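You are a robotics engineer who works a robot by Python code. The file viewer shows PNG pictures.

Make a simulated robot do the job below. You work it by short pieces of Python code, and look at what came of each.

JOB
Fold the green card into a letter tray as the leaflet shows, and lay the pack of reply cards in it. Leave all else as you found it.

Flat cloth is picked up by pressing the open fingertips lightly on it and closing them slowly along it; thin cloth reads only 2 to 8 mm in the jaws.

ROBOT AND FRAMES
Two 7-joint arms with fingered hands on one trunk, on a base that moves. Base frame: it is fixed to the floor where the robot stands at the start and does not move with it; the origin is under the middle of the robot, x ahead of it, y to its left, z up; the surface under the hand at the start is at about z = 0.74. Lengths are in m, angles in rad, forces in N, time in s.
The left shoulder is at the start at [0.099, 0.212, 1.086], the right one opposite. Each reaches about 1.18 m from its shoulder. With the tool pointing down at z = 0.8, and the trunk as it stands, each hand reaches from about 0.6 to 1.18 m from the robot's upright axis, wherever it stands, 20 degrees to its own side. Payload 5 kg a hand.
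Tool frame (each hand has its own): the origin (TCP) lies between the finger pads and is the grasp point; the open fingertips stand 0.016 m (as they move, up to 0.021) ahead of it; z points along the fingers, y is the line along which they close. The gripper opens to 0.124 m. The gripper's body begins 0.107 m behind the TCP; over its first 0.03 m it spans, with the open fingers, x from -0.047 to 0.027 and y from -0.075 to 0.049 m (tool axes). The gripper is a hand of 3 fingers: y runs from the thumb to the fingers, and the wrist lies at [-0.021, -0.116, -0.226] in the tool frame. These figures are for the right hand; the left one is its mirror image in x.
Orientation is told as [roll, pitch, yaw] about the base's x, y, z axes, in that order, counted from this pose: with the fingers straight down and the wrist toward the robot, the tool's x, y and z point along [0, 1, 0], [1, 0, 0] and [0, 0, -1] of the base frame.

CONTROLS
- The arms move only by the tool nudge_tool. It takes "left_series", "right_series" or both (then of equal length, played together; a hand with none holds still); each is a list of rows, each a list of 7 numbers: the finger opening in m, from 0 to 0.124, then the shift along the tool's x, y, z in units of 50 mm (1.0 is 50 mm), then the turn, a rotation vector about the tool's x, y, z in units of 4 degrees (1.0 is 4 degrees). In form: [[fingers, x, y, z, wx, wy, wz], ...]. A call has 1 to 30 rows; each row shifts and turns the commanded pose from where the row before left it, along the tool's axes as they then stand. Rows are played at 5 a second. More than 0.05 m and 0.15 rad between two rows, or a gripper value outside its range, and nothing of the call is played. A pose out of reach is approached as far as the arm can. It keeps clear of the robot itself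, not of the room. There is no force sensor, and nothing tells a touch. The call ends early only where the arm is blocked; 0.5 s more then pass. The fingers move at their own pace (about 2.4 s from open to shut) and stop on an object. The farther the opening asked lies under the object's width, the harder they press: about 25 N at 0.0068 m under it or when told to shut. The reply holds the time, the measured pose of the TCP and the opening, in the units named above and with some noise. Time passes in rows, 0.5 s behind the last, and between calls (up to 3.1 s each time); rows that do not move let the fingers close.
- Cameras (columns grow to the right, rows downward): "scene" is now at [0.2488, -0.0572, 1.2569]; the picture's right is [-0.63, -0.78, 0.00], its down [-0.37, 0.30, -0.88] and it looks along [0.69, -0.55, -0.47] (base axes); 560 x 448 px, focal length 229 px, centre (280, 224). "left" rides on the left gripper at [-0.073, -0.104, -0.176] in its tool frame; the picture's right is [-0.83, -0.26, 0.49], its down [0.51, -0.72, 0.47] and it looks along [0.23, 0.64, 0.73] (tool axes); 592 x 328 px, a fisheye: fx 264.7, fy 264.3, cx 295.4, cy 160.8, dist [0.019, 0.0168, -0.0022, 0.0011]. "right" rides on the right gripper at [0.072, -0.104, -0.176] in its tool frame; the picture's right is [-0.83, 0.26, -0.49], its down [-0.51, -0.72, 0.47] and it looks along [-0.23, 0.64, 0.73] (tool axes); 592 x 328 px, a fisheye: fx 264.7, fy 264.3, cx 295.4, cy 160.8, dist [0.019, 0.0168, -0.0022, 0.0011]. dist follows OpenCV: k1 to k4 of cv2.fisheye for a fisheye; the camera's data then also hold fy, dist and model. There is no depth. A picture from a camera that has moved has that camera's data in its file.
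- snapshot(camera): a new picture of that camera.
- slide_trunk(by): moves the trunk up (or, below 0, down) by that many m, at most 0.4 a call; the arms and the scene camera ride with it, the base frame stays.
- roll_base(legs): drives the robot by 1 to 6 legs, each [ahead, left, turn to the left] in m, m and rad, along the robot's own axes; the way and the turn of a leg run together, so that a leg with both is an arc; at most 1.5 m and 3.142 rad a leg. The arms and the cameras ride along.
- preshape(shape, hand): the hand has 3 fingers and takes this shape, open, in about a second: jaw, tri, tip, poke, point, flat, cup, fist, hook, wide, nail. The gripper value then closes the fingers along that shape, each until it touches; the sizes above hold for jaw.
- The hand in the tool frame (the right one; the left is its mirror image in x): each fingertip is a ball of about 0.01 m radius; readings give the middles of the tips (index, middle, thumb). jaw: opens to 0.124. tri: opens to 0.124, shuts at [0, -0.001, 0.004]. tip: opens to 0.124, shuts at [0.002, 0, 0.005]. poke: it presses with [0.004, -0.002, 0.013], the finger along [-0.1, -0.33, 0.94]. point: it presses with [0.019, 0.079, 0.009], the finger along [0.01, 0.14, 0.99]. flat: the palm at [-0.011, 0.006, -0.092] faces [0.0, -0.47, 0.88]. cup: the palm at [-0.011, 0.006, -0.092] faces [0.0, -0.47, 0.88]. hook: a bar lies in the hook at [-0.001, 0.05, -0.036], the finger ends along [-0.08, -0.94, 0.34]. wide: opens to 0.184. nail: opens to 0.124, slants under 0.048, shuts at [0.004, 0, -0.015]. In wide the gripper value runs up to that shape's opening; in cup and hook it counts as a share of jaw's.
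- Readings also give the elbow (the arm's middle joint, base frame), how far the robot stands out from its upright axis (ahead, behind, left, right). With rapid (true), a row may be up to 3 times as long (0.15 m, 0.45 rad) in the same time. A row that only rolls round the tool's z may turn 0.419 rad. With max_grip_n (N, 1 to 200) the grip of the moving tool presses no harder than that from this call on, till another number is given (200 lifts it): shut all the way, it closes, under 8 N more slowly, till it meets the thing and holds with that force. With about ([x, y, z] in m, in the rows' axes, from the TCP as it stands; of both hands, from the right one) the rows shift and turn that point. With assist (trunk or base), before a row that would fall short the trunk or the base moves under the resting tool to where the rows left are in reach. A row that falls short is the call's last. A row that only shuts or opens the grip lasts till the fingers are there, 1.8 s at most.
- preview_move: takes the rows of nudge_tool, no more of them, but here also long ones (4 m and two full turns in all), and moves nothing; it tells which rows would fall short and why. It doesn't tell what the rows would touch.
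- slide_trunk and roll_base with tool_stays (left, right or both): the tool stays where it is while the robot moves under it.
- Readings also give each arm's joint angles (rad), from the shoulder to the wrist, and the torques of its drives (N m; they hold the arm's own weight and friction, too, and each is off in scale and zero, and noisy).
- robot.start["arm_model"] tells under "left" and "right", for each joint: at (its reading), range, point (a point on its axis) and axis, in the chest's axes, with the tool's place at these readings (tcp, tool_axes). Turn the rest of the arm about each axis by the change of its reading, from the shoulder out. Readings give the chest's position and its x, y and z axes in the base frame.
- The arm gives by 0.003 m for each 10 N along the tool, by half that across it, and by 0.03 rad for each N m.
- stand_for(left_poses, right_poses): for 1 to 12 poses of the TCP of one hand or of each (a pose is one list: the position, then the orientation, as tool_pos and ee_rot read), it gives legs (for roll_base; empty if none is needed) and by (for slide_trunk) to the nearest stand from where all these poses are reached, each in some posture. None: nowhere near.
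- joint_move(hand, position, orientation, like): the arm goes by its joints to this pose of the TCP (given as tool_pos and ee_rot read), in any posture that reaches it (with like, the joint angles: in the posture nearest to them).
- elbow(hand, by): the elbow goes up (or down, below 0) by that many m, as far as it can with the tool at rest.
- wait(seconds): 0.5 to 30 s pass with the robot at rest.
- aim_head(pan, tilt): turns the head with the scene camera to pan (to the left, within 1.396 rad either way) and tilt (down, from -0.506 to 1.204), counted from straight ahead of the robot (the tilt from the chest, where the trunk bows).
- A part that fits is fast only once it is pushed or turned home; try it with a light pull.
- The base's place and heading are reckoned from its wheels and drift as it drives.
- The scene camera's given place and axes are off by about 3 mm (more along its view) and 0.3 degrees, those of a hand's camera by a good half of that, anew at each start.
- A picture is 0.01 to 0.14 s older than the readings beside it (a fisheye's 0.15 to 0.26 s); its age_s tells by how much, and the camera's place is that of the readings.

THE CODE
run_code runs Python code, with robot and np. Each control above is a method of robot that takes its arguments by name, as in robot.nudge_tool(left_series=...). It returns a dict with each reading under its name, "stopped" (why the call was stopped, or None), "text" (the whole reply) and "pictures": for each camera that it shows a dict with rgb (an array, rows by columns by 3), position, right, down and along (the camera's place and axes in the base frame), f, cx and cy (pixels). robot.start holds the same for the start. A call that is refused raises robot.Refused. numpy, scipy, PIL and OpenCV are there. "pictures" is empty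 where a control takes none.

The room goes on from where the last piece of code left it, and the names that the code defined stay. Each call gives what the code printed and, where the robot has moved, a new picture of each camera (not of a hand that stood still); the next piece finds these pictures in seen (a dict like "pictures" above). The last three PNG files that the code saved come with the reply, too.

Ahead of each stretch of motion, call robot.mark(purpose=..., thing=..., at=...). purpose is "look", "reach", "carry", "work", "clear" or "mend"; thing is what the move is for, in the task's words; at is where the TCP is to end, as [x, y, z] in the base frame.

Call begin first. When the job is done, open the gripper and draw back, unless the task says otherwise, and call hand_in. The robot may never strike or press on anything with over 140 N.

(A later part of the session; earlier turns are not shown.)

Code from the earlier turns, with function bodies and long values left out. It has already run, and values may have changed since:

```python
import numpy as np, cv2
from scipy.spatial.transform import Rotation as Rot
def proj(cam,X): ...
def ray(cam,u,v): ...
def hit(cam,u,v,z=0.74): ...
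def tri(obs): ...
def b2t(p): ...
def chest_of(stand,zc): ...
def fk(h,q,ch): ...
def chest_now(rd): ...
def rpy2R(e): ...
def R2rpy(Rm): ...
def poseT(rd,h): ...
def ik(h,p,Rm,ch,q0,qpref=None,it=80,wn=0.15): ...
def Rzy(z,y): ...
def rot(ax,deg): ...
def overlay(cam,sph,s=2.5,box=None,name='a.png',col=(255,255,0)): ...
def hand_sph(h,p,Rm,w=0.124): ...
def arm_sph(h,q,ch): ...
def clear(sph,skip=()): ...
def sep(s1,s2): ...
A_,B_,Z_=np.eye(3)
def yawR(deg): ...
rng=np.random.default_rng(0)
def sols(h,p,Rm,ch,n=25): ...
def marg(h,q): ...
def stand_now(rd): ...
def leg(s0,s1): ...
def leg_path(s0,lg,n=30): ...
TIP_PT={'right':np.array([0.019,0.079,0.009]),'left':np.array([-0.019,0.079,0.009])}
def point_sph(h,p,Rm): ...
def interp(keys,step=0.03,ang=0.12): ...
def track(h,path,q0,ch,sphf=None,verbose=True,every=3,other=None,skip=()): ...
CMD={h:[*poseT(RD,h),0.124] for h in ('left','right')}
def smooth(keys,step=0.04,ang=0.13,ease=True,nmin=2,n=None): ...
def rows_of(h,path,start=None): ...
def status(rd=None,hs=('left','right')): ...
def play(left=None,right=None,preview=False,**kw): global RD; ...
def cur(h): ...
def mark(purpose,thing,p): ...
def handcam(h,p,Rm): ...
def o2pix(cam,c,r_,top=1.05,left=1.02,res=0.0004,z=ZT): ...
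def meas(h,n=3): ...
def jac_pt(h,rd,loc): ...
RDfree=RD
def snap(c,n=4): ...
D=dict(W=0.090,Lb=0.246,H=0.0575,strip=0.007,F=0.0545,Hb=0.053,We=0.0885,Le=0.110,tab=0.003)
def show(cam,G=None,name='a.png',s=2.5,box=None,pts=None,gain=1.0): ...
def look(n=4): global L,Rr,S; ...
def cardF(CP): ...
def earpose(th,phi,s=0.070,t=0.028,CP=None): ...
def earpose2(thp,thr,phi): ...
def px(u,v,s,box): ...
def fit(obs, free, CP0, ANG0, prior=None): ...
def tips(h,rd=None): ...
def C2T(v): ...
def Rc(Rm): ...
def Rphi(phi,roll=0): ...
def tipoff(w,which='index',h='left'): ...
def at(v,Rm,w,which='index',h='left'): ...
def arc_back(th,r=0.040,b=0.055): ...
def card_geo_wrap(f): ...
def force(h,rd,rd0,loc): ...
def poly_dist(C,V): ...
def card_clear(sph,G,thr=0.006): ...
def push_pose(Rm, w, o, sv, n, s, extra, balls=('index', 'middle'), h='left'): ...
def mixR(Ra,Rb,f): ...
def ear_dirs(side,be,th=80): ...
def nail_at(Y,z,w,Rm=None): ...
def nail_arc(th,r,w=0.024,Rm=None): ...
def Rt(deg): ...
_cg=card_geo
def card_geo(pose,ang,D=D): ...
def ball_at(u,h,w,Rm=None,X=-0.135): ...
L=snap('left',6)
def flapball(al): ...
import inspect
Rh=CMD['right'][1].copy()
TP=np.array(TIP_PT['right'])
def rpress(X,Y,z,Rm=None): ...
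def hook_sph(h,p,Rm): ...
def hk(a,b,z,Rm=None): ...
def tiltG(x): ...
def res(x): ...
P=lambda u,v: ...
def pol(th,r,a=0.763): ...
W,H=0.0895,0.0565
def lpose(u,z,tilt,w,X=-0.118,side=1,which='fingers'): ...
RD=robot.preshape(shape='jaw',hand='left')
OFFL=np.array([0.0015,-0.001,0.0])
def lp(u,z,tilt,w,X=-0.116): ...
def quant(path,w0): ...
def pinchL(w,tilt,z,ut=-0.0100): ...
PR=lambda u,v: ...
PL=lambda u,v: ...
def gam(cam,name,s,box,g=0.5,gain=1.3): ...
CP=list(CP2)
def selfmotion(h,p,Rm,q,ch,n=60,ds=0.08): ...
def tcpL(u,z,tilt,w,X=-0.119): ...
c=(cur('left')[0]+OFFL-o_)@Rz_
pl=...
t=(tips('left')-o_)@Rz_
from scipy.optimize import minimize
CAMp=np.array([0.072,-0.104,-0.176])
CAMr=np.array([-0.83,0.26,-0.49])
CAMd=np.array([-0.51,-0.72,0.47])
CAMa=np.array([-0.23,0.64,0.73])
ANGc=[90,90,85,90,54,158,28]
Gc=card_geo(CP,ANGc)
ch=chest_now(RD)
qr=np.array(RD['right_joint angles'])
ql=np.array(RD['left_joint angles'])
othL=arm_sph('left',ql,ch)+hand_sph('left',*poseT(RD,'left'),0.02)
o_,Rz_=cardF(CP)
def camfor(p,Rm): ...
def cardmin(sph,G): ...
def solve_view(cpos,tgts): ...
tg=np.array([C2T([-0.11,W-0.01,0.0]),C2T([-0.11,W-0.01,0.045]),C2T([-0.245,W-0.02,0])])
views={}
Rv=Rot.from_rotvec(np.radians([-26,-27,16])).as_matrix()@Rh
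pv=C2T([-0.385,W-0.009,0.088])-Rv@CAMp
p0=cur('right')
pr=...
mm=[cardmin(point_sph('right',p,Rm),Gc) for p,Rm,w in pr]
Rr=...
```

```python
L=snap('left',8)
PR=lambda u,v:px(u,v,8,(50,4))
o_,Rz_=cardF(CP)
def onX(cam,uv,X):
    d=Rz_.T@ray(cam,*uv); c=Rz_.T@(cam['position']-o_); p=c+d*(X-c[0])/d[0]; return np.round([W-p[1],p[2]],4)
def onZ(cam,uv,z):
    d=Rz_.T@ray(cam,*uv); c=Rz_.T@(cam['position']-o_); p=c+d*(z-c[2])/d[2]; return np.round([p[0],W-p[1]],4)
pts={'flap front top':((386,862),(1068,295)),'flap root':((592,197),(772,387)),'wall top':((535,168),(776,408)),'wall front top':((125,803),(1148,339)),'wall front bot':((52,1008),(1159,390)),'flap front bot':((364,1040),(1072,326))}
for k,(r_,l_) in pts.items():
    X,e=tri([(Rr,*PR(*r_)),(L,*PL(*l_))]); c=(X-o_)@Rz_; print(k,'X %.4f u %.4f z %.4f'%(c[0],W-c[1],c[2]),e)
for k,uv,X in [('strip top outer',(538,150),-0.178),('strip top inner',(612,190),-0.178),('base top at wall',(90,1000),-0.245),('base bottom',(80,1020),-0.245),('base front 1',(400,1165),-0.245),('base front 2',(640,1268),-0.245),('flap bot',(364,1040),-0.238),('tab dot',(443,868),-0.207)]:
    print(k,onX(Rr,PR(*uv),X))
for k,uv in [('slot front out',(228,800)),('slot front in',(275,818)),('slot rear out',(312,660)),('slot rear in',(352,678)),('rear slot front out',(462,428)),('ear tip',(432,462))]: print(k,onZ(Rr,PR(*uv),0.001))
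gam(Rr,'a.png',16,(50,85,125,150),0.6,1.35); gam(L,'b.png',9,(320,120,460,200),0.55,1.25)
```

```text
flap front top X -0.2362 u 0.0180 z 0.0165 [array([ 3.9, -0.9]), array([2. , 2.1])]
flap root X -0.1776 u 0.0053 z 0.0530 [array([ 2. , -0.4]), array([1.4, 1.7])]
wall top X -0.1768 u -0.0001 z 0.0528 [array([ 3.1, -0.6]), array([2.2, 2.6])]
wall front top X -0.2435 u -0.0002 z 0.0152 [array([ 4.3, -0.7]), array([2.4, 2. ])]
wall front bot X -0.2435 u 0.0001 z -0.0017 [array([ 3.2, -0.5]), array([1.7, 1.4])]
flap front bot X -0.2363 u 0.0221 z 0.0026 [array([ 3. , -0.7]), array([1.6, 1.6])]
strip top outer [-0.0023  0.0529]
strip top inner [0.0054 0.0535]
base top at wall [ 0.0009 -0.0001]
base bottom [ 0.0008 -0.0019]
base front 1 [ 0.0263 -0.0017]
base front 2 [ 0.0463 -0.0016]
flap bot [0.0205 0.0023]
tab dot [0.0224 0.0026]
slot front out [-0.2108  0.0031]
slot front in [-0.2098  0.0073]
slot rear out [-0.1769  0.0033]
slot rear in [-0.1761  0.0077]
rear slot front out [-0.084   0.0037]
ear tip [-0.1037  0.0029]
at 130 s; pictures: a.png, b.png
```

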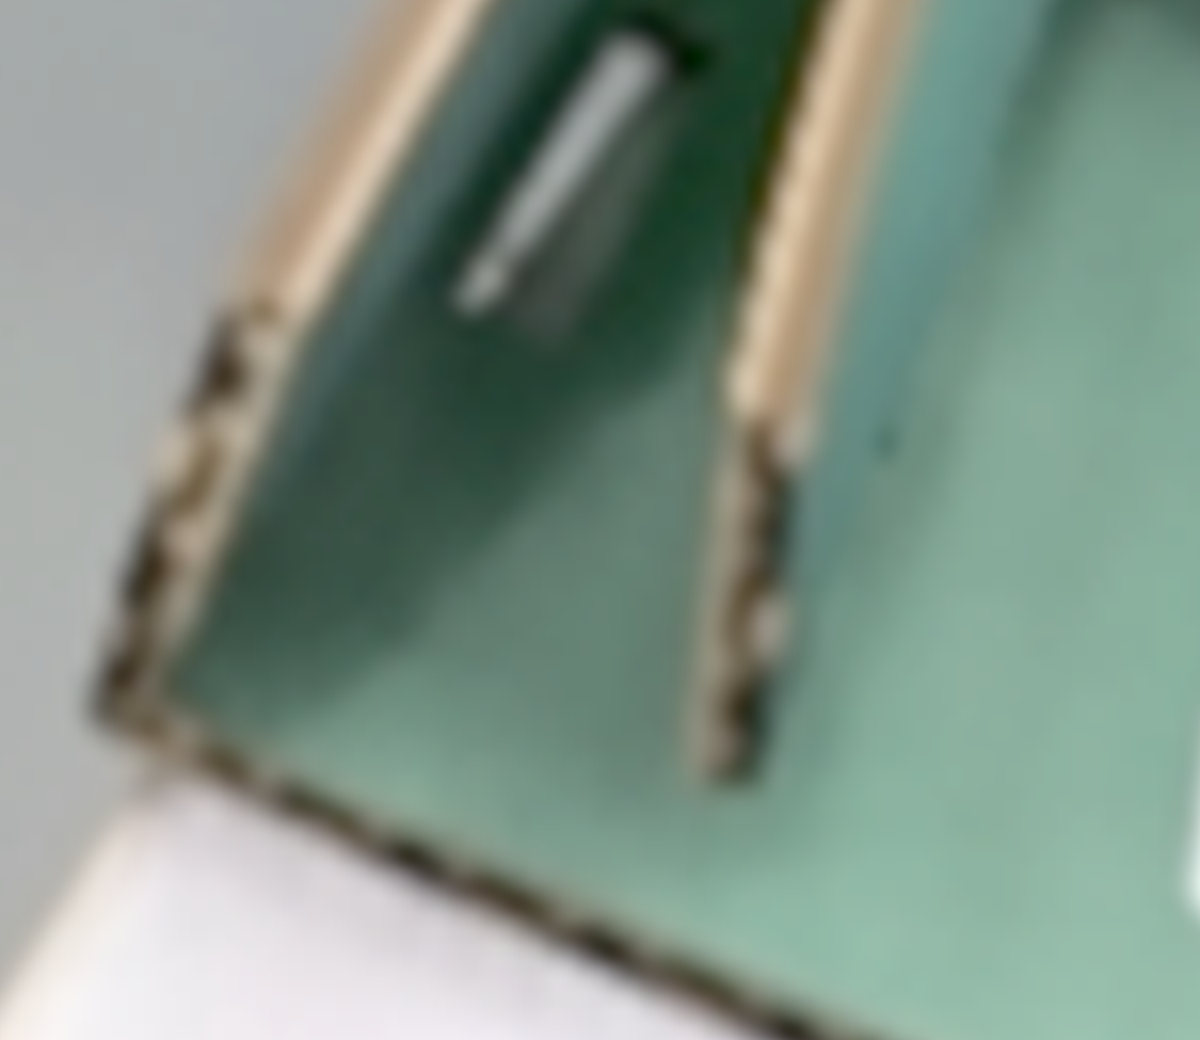

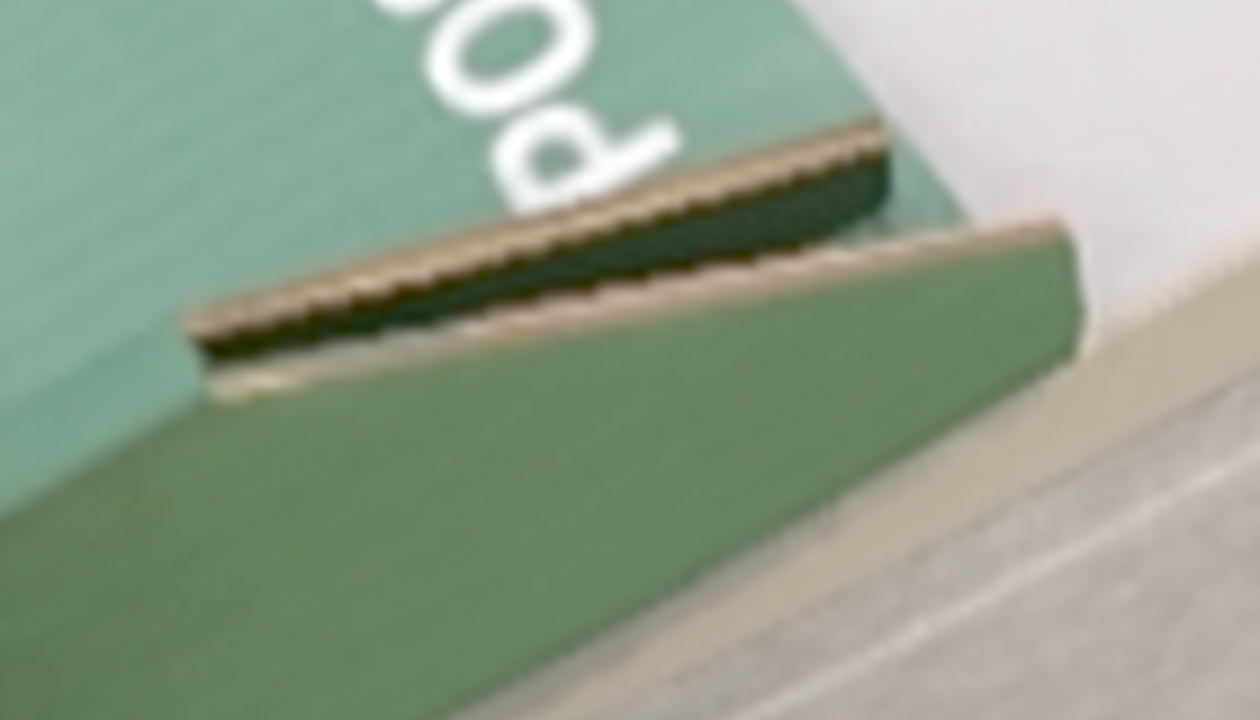

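```python
CP_old=[CP[0],CP[1],CP[2]]
# card pose as held now (from the triangulated wall)
o0,R0c=cardF(CP_old); CPn=[0.900,0.826,0.0]; o1,R1c=cardF(CPn); Md=R1c@R0c.T
def movedL(k): return (o1+Md@(k[0]-o0),Md@k[1],k[2])
kL=movedL(cur('left')); print(kL[0]-cur('left')[0])
CP=CPn
ch=chest_now(RD); qr=np.array(RD['right_joint angles']); ql=np.array(RD['left_joint angles'])
qls=track('left',smooth([cur('left'),kL],n=4),ql,ch,skip=('table',))
othL=arm_sph('left',qls[-1],ch)+hand_sph('left',kL[0],kL[1],0.02)
for yw in (-30,-20,-10):
    Rq=yawR(yw); k=rpress(-0.222,0.010,0.739,Rq); k1=(k[0]+[0,0,0.03],Rq,0.124)
    print('yaw',yw,'cam',np.round(cardF(CP)[1].T@(k[0]+Rq@CAMp-cardF(CP)[0]),3))
    track('right',smooth([cur('right'),k1,k],step=0.03),qr,ch,sphf=point_sph,other=othL,skip=('table',),every=20)
    print(card_clear(point_sph('right',k[0],Rq),card_geo(CP,[90,90,85,90,90,180,90]),0.02),card_clear(point_sph('right',k[0],Rq),card_geo(CP,[90,90,85,90,90,180,50]),0.02))
x=play(left=smooth([cur('left'),kL],n=4),preview=True)
CP=CP_old
```

```text
[ 0.0154 -0.0198  0.    ]
0 [0.768 0.926 0.76 ] [ 1.71  0.74 -2.43  1.7   2.73  0.19 -1.18] e0.000 m0.13 wall2 0.145 el [0.8  1.34 1.32] 
3 [0.78  0.911 0.76 ] [ 1.69  0.73 -2.38  1.64  2.7   0.09 -1.19] e0.000 m0.17 wall2 0.133 el [0.8  1.34 1.31] 
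yaw -30 cam [-0.354  0.147  0.174]
0 [0.632 0.758 0.761] [ 0.55  0.62 -1.13  1.79 -0.71 -0.82  1.38] e0.000 m0.72 leaf 0.054 el [0.01 0.73 0.98] sep 0.116
8 [0.6   0.859 0.739] [ 0.66  0.52 -1.15  1.88  0.08 -1.24  1.05] e0.000 m0.63 leg 0.101 el [0.08 0.73 0.98] sep 0.086
{'base': (-9, 18)} {'base': (-9, 18)}
yaw -20 cam [-0.376  0.122  0.174]
0 [0.632 0.757 0.761] [ 0.56  0.62 -1.13  1.79 -0.71 -0.81  1.38] e0.000 m0.72 leaf 0.053 el [0.01 0.72 0.99] sep 0.116
8 [0.597 0.845 0.739] [ 0.75  0.6  -1.24  1.88  0.2  -1.1   0.96] e0.000 m0.64 leaf 0.094 el [0.08 0.69 1.02] sep 0.087
{'base': (-9, 18)} {'base': (-9, 18)}
yaw -10 cam [-0.393  0.094  0.174]
0 [0.631 0.757 0.761] [ 0.56  0.63 -1.14  1.8  -0.7  -0.8   1.37] e0.000 m0.72 leaf 0.051 el [0.01 0.72 0.99] sep 0.116
8 [0.597 0.831 0.739] [ 0.87  0.66 -1.35  1.85  0.33 -0.94  0.84] e0.000 m0.66 leaf 0.067 el [0.08 0.65 1.05] sep 0.088
{'base': (-9, 18)} {'base': (-9, 18)}
4 rows; every row is in reach
left fingertips at the last pose, as now bent (base frame): [[1.171, -0.123, 0.758], [1.184, -0.144, 0.758], [1.205, -0.109, 0.756]]
at 130 s; pictures: scene
```

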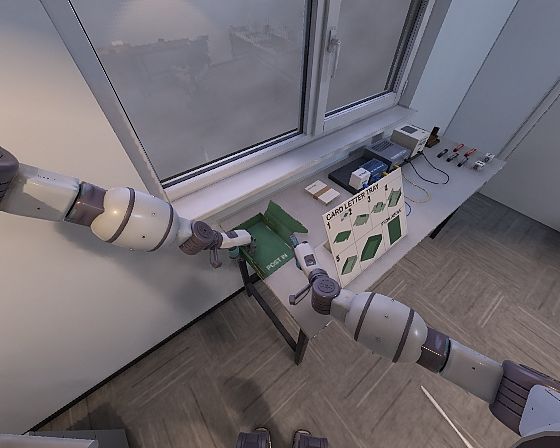

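```python
CP=list(CPn); Rq=yawR(-13)
kh=rpress(-0.222,0.010,0.7395,Rq)
pr=smooth([cur('right'),(kh[0]+[0.004,-0.02,0.036],mixR(Rv,Rq,0.75),0.124),(kh[0]+[0,0,0.020],Rq,0.124)],step=0.03,ang=0.13)
pl=smooth([cur('left'),kL],n=len(pr)-1); pl+=[pl[-1]]*4
pr+=[(kh[0]+[0,0,dz],Rq,0.124) for dz in (0.010,0.004,0.0)]
print(np.round([cardmin(point_sph('right',p,Rm),Gc) for p,Rm,w in pr],3))
mark('work','green card (slide it square onto the table and hold its floor)',kL[0])
play(left=pl,right=pr,max_grip_n=25)
look(3); gam(Rr,'a.png',2.5,None,0.7,1.2)
o_,Rz_=cardF(CP); t=(tips('left')-o_)@Rz_; print('X,u,z',np.round(np.c_[t[:,0],W-t[:,1],t[:,2]],4),RD['left_fingertips'])
piv=C2T([-0.12,W+0.001,0.0165]); p0,R0_,_=cur('left'); pl=[]
for ang,sh in ((2,0),(5,0),(8,0.001),(11,0.002),(14,0.003),(14,0.004),(14,0.004),(14,0.004)):
    M=rot(A_,-ang); pl.append((piv+M@(p0+OFFL-piv)-OFFL+[0,sh,0],M@R0_,0.0))
mark('work','left flap of the green card (press its tabs into the slots)',pl[-1][0])
play(left=pl,max_grip_n=25)
look(3)
t=(tips('left')-o_)@Rz_; print('X,u,z',np.round(np.c_[t[:,0],W-t[:,1],t[:,2]],4),RD['left_fingertips'])
show(L,None,'b.png',4,(150,60,500,328),gain=1.5); gam(Rr,'c.png',2.5,None,0.7,1.2)
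```

```text
[ 0.026  0.035  0.046  0.045  0.038  0.029  0.014  0.007 -0.003 -0.009 -0.009]
left p [0.7822 0.9096 0.7605] err mm [ 2.6 -1.   0.7] rot deg [-0.2 -0.2  0.4] w 0.0206 q [ 1.69  0.72 -2.4   1.63  2.59  0.1  -1.07] el [0.81 1.34 1.31] wall2 0.134
right p [0.5995 0.8366 0.7474] err mm [2.7 1.4 7.9] rot deg [-0.  -1.9 -0. ] w 0.1191 q [ 0.83  0.65 -1.32  1.87  0.27 -0.96  0.9 ] el [0.08 0.66 1.05] leaf 0.11
X,u,z [[-0.126   0.0252  0.0183]
 [-0.1025  0.0256  0.0176]
 [-0.118  -0.0088  0.0167]] [[-0.0084, 0.019, 0.0034], [0.0151, 0.0195, 0.0043], [-0.0001, -0.0149, 0.0014]]
left p [0.7821 0.9149 0.76  ] err mm [ 2.5 -0.6 -1.4] rot deg [ 0.3 -0.2  0.1] w 0.0198 q [ 1.18  0.93 -1.71  1.62  2.3  -0.03 -1.19] el [0.76 1.46 1.19] sill 0.147
X,u,z [[-0.1273  0.0184  0.0215]
 [-0.1034  0.0208  0.0217]
 [-0.1188 -0.0107  0.0144]] [[-0.0094, 0.0175, 0.0038], [0.0145, 0.0198, 0.0045], [-0.0009, -0.0123, 0.0007]]
at 135 s; pictures: scene, right, left, a.png, b.png, c.png
```

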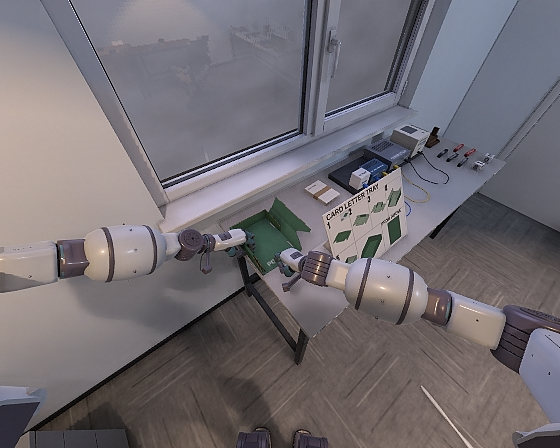

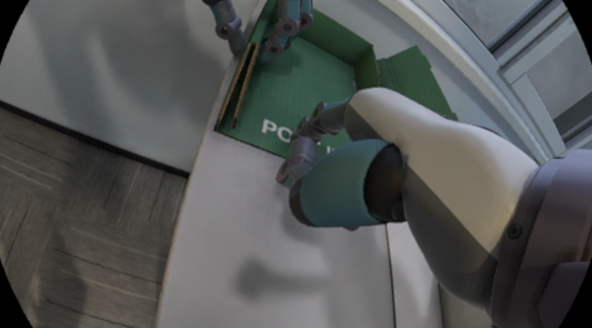

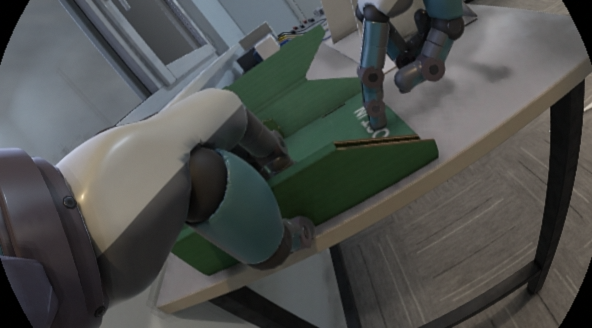

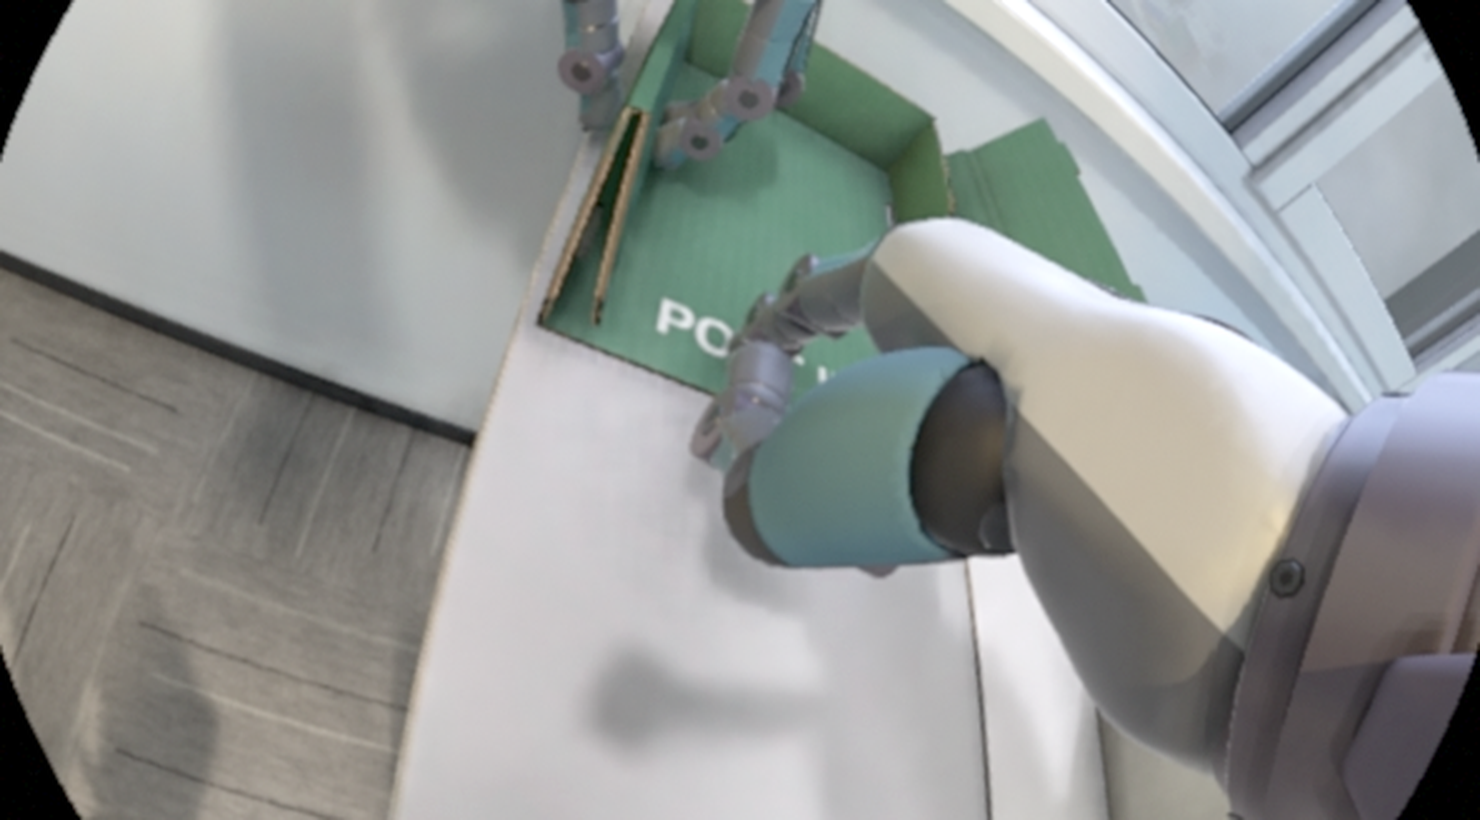

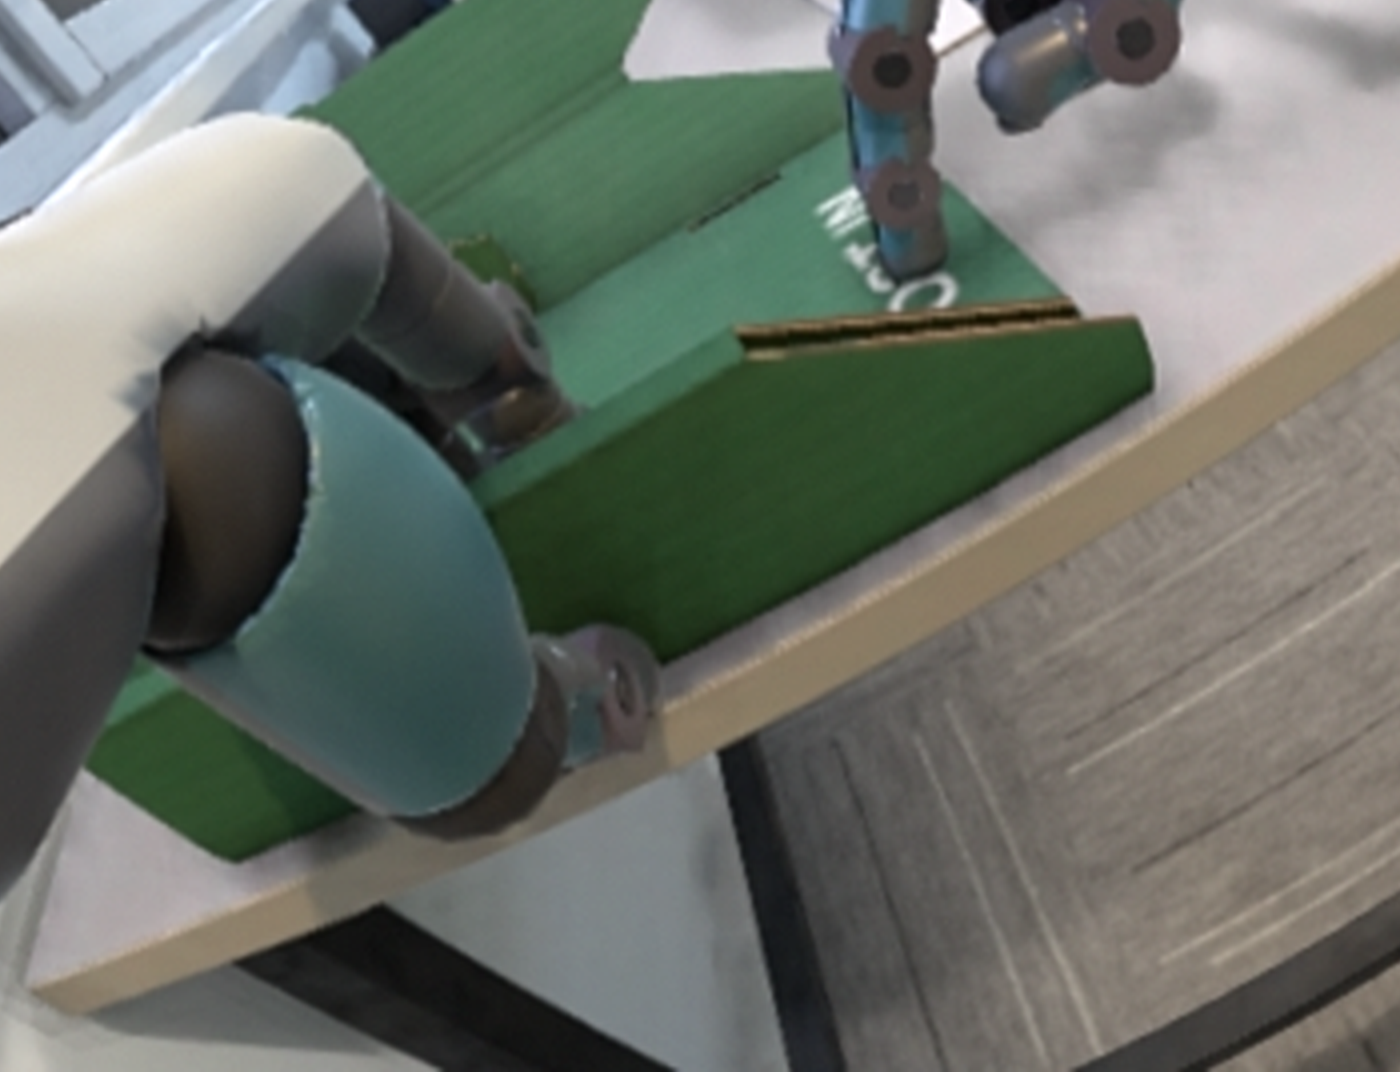

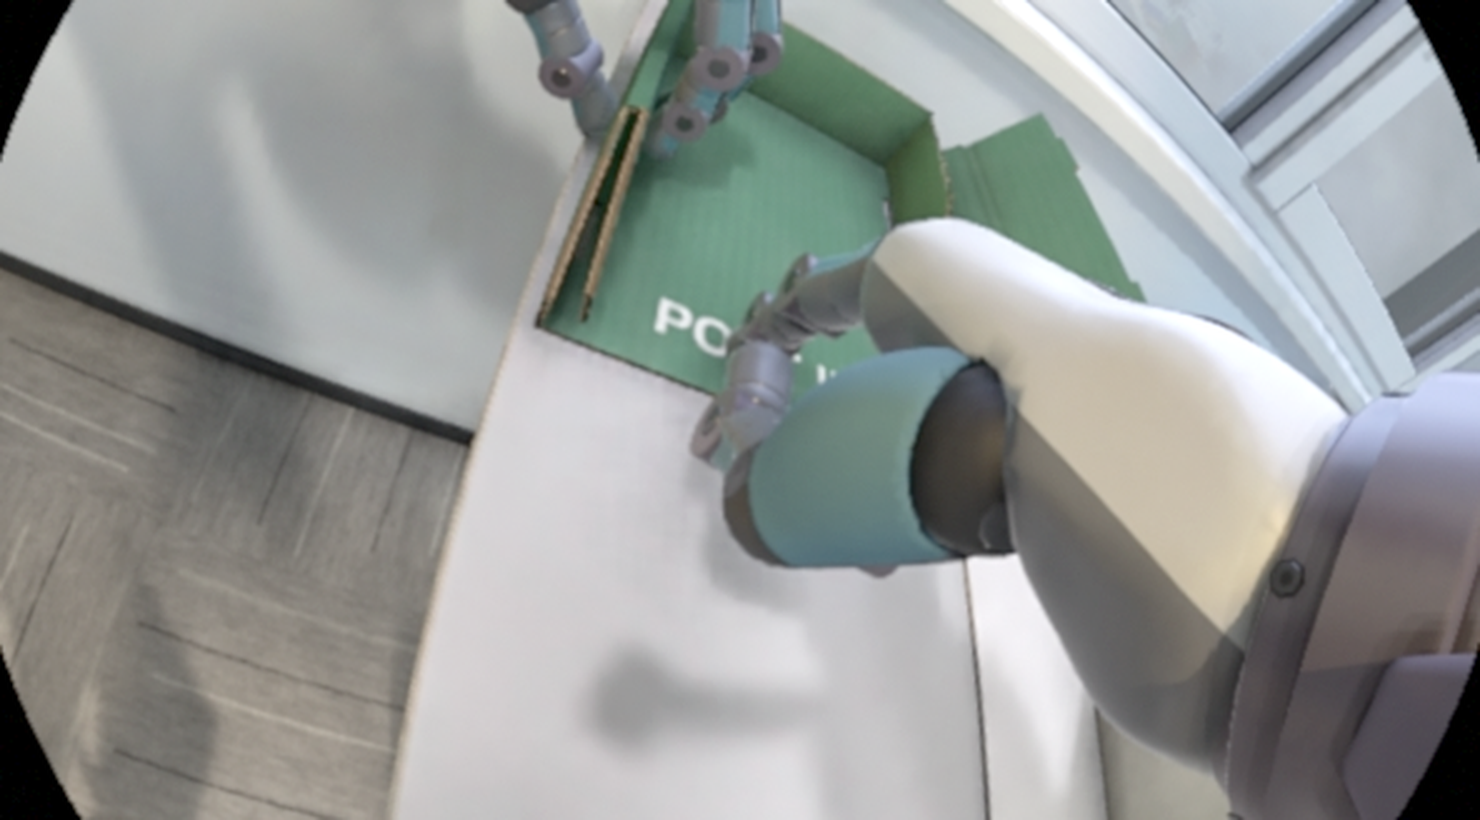

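```python
look(10)
o_,Rz_=cardF(CP)
gam(Rr,'a.png',11,(200,20,300,140),0.6,1.3); gam(L,'b.png',9,(310,120,460,200),0.55,1.25)
for k,uv,X in [('flap bot',P(585,321),-0.238),('wall bot',P(537,325),-0.245),('flap bot before',P(598,323),-0.238),('wall bot before',P(540,323),-0.245)]: print(k,onX(Rr,uv,X))
print(RD['left_joint torques'],force('right',RD,RDfree,TIP_PT['right']))
print(RD['text'])
```

```text
flap bot [0.013  0.0069]
wall bot [-0.0022  0.004 ]
flap bot before [0.0174 0.0084]
wall bot before [-0.0016  0.0055]
[22.06, 17.43, 17.13, 3.31, 0.71, -0.23, -0.17] [-3.2175  0.3404 13.3585]
t: 135.0
left_tool_pos: [1.198, -0.1159, 0.76]
left_ee_rot: [0.004, -0.343, -2.531]
left_grip_width: 0.0198
left_shape: jaw
left_fingertips: [[-0.0094, 0.0175, 0.0038], [0.0145, 0.0198, 0.0045], [-0.0009, -0.0123, 0.0007]]
left_joint angles: [1.176, 0.932, -1.71, 1.616, 2.3, -0.028, -1.187]
left_joint torques: [22.06, 17.43, 17.13, 3.31, 0.71, -0.23, -0.17]
left_elbow: [1.6323, 0.2177, 1.1853]
right_tool_pos: [1.0278, -0.0127, 0.7459]
right_ee_rot: [0.007, -0.032, -1.188]
right_grip_width: 0.1191
right_shape: point
right_fingertips: [[0.0188, 0.0786, -0.0017], [-0.0144, -0.0088, -0.0695], [0.0227, 0.0366, -0.0322]]
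right_joint angles: [0.833, 0.651, -1.321, 1.873, 0.267, -0.963, 0.901]
right_joint torques: [22.85, 6.97, 9.66, 5.58, 0.3, -0.48, 0.05]
right_elbow: [0.5872, 0.3161, 1.0442]
left joints allow a turn about the tool's z of: [3.142, -0.698]
trunk travel left (down, up): [-0.545, 0.018]
robot x, y, heading: [1.086, 0.5437, -1.656]
stands out: [0.704, 0.26, 0.66, 0.557]
chest position: [1.0812, 0.543, 1.3666]
chest axes: [[-0.0825, -0.9779, -0.192], [0.9965, -0.0841, 0.0001], [-0.0162, -0.1913, 0.9814]]
head pan, tilt: [0.051, 0.85]
at 135 s; pictures: a.png, b.png
```

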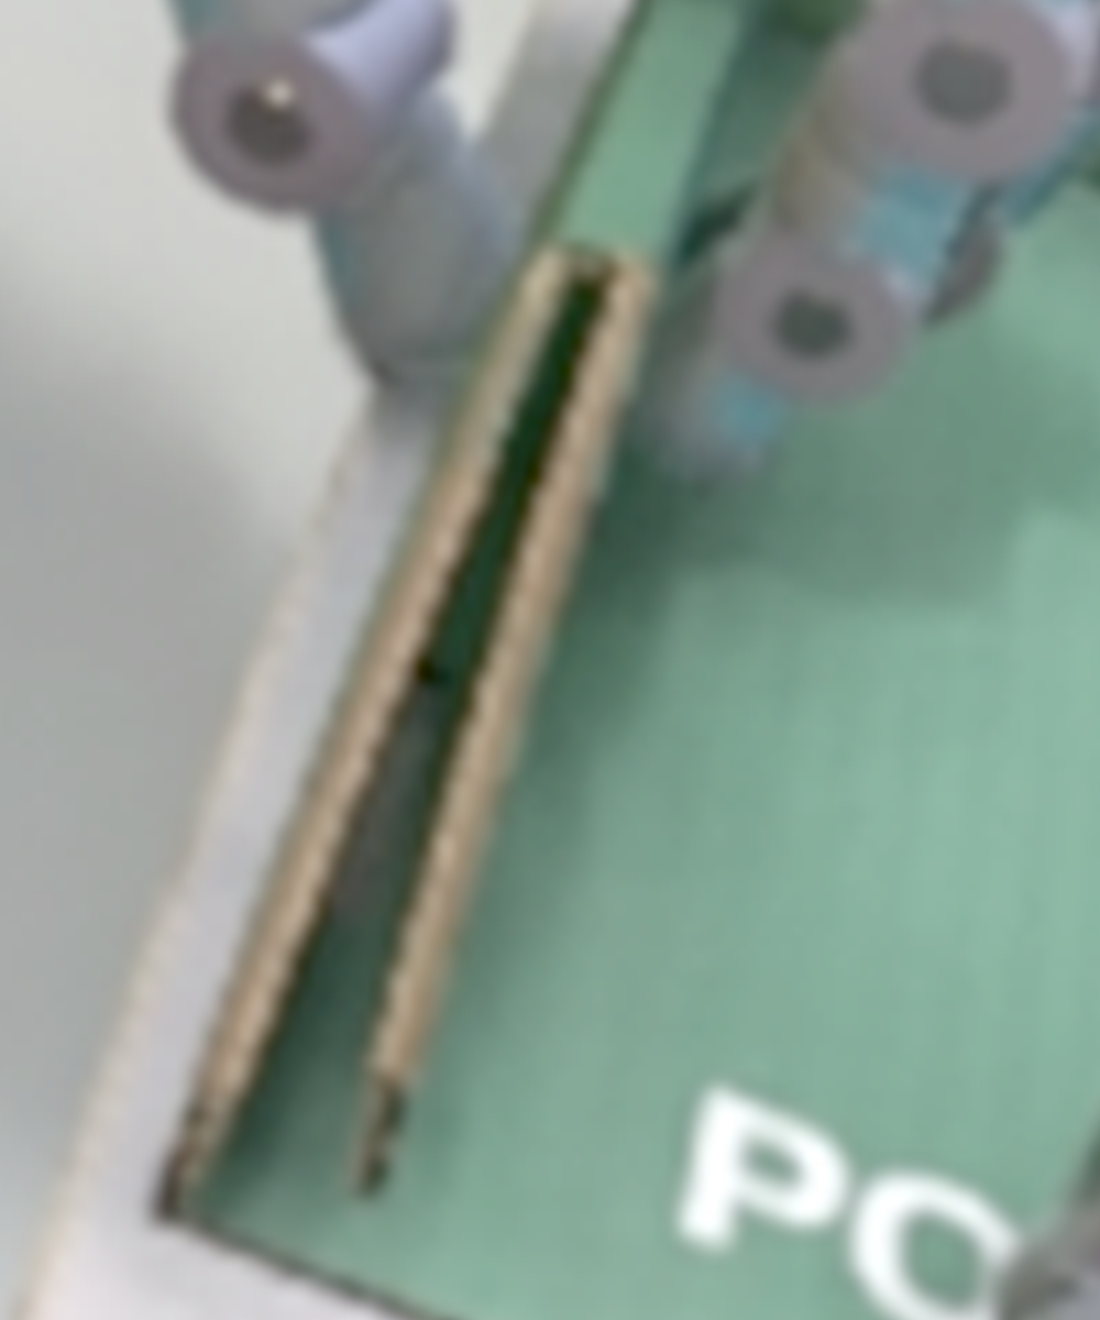

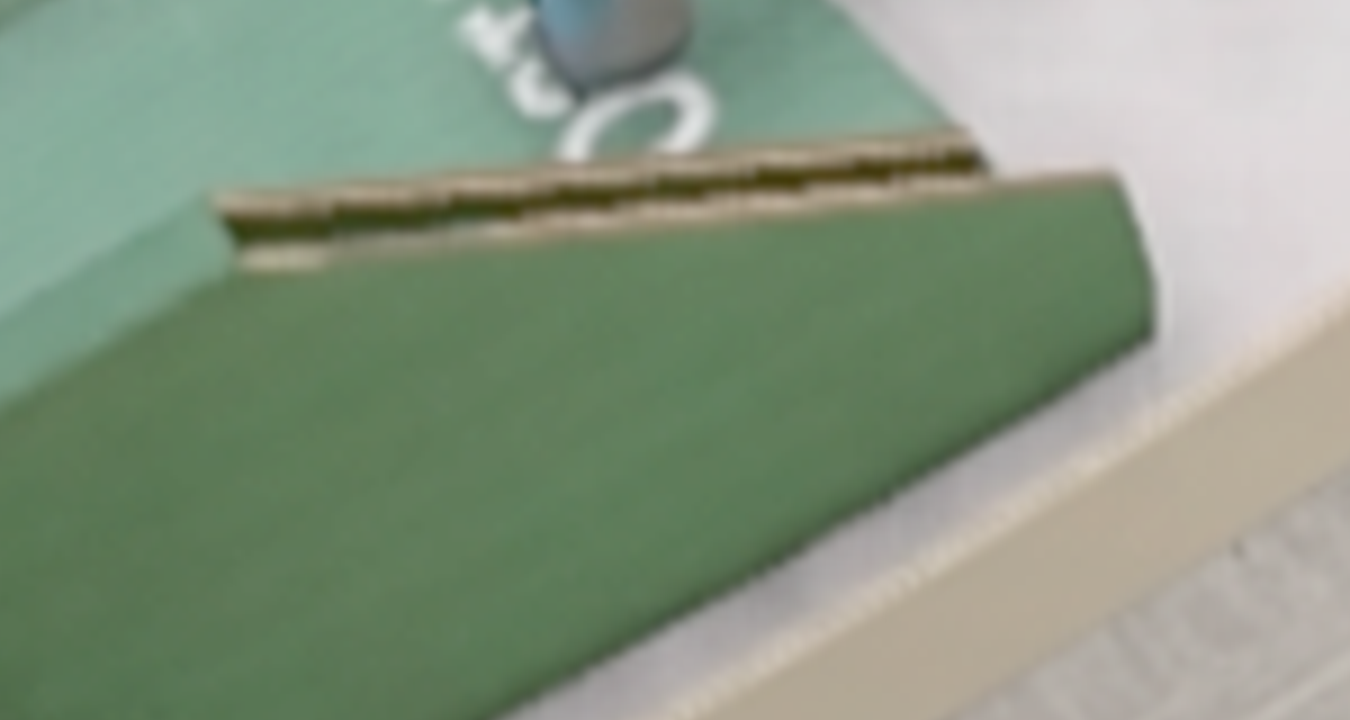

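```python
p0,R0_,_=cur('left'); r0=cur('right')
pl=[(p0+[0,db,dz],R0_,0.0) for db,dz in ((0,0),(0,0),(0.002,0.0004),(0.004,0.0008),(0.0065,0.0012),(0.009,0.0015),(0.011,0.0015),(0.012,0.0015))]
pr=[(r0[0]+[-0.001*f,0,-0.010*f],r0[1],0.124) for f in (0.5,1.0)]
mark('work','left flap of the green card (press its tabs into the slots)',pl[-1][0])
play(left=pl,right=pr,max_grip_n=200)
look(6)
t=(tips('left')-o_)@Rz_; print('X,u,z',np.round(np.c_[t[:,0],W-t[:,1],t[:,2]],4),RD['left_fingertips'],RD['left_joint torques'],force('right',RD,RDfree,TIP_PT['right']))
gam(Rr,'a.png',11,(190,20,300,140),0.6,1.3); gam(L,'b.png',4,(150,60,500,328),0.7,1.25)
```

```text
left p [0.7802 0.9241 0.759 ] err mm [ 0.7 -3.3 -3.9] rot deg [ 0.2 -0.2  0.1] w 0.018 q [ 1.15  0.95 -1.69  1.63  2.29 -0.04 -1.19] el [0.75 1.47 1.18] sill 0.149
right p [0.599  0.8371 0.7435] err mm [ 3.2  1.9 14. ] rot deg [ 0.1 -3.8  0.6] w 0.0 q [ 0.81  0.66 -1.32  1.87  0.23 -0.92  0.91] el [0.07 0.66 1.04] leaf 0.111
X,u,z [[-0.1291  0.0092  0.0205]
 [-0.1037  0.0092  0.0219]
 [-0.1214 -0.0188  0.0126]] [[-0.0094, 0.0175, 0.0038], [0.0161, 0.018, 0.0026], [-0.0017, -0.0115, 0.0018]] [21.38, 18.71, 14.9, 2.39, 0.95, -0.38, -0.15] [ 1.3137  2.7111 22.4814]
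at 137 s; pictures: scene, right, left, a.png, b.png
```

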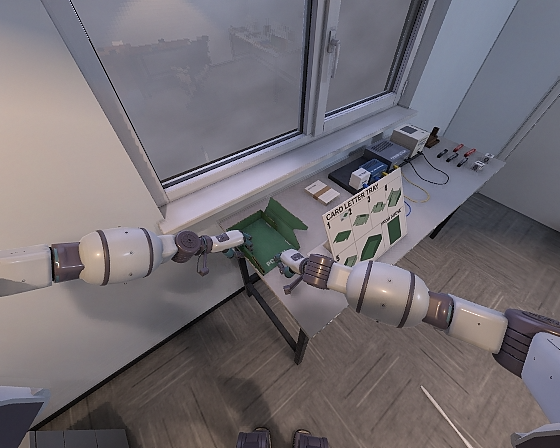

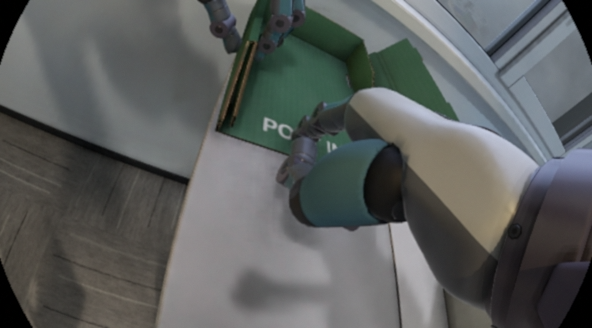

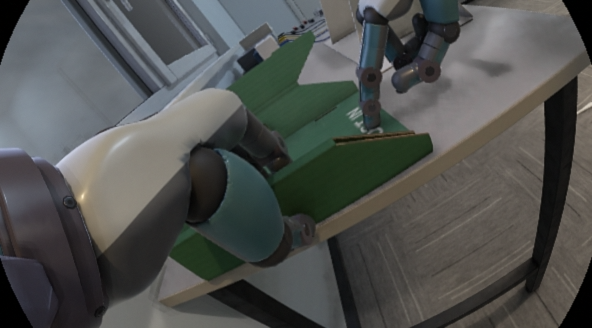

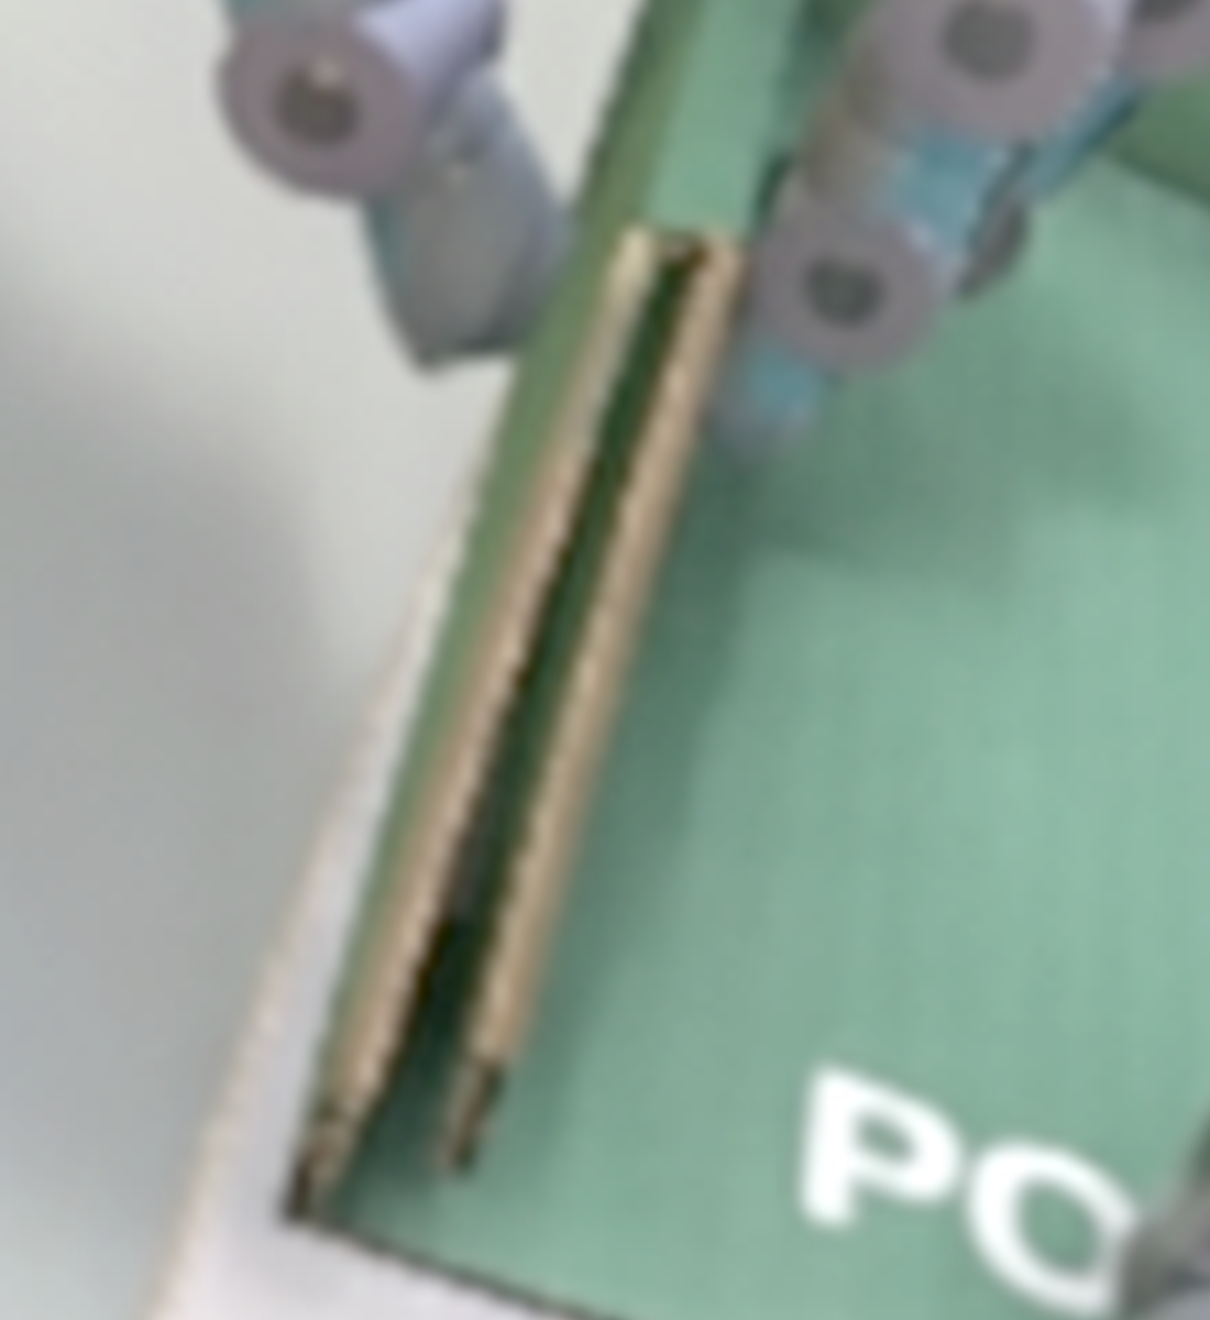

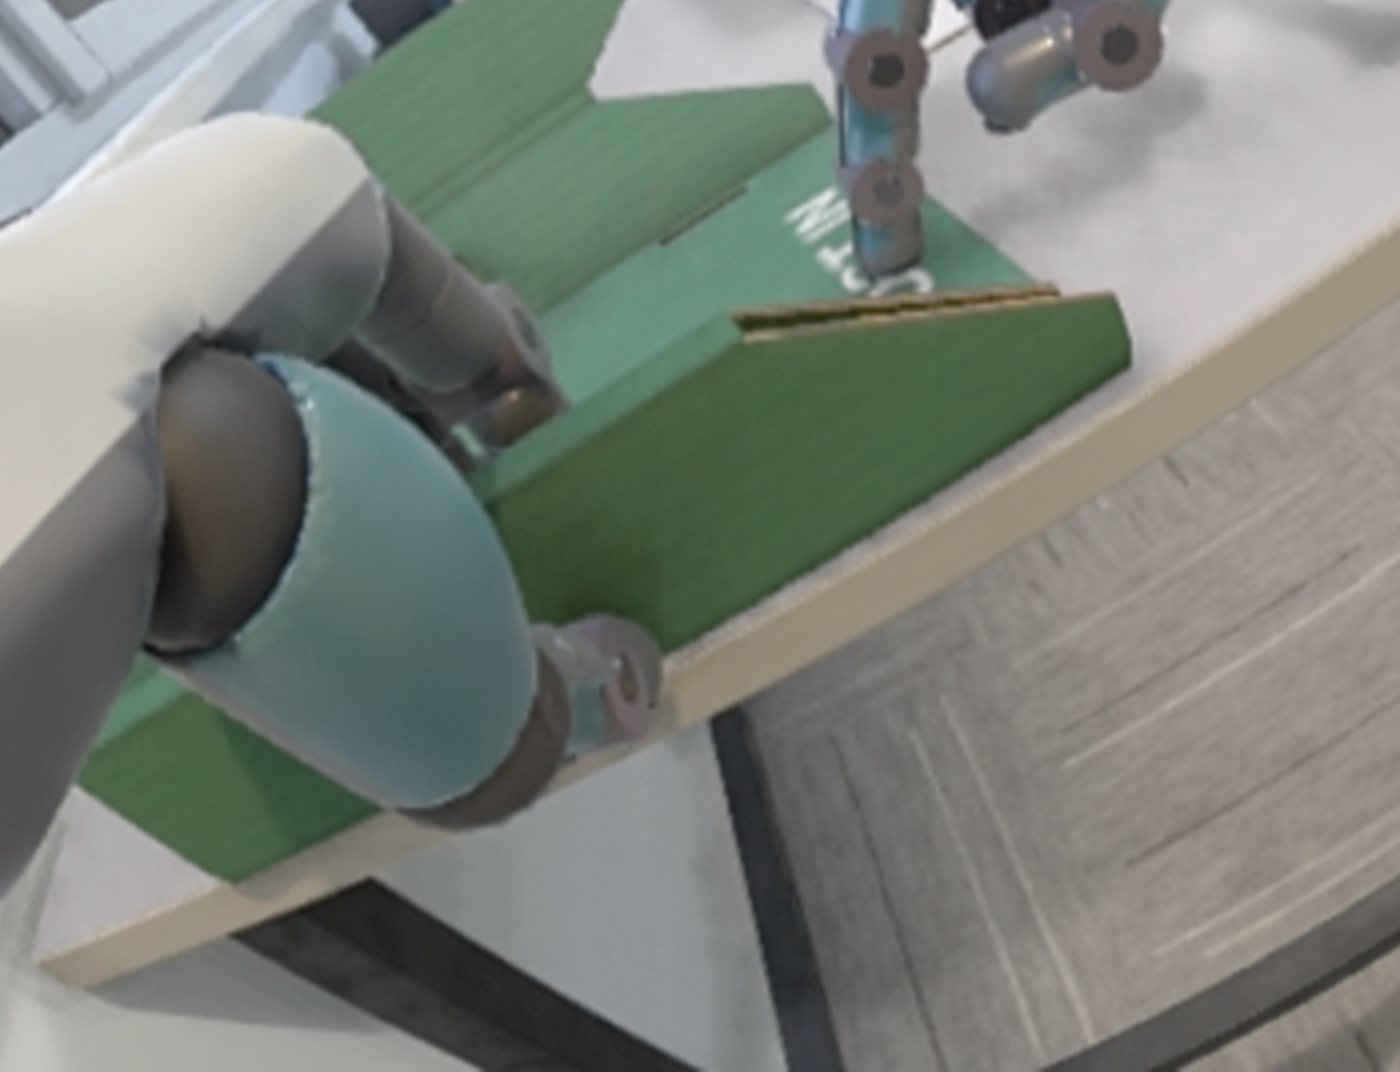

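```python
f_=hit(L,*PL(1131,365),0.7402); r_=hit(L,*PL(234,882),0.7402); print(f_,r_,np.linalg.norm(f_-r_),np.degrees(np.arctan2(*(r_-f_)[[1,0]])))
print(hit(Rr,*px(290,1220,11,(190,20)),0.7402),tips('left'),tips('right')[0])
ch=chest_now(RD); qr=np.array(RD['right_joint angles']); ql=np.array(RD['left_joint angles'])
othL=arm_sph('left',ql,ch)+hand_sph('left',*poseT(RD,'left'),0.02)
for yw in (-13,-25):
  for X,Y in ((-0.14,-0.005),(-0.125,-0.01),(-0.125,0.01)):
    k=rpress(X,Y,0.735,yawR(yw)); q,e=ik('right',k[0],k[1],ch,qr); sp=arm_sph('right',q,ch)+point_sph('right',k[0],k[1]); cl=clear(sp,('table',)); kk=min(cl,key=cl.get)
    print(yw,X,Y,np.round(q,2),'e%.3f'%e,kk,round(cl[kk],3),'sep %.3f'%sep(sp,othL),card_clear(point_sph('right',k[0]+[0,0,0.008],k[1]),card_geo(CP,[90,90,85,90,54,180,28]),0.02))
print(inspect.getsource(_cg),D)
```

```text
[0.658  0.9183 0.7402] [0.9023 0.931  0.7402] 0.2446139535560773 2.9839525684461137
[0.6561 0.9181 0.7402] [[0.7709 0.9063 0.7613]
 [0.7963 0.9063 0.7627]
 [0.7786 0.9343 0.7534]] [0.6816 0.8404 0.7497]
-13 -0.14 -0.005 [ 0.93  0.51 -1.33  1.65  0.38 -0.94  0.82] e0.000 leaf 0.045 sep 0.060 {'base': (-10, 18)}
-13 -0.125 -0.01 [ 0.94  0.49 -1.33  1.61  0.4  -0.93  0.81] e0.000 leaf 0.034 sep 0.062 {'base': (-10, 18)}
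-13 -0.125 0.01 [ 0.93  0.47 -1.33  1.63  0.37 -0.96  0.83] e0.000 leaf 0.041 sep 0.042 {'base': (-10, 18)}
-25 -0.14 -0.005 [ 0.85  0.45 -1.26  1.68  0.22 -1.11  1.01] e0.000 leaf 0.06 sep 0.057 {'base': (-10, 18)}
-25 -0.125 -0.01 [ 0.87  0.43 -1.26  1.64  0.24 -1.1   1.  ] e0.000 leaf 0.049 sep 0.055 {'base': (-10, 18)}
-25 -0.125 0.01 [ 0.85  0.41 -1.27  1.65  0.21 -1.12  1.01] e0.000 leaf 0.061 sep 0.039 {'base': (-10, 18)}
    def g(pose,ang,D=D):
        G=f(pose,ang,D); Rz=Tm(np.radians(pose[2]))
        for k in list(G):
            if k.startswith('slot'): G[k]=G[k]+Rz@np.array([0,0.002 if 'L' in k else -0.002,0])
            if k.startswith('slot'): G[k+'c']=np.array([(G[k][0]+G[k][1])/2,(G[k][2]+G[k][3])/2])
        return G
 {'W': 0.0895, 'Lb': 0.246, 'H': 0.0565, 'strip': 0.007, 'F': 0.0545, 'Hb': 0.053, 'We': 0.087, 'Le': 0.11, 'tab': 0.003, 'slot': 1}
at 137 s; pictures: none, as the robot has not moved
```

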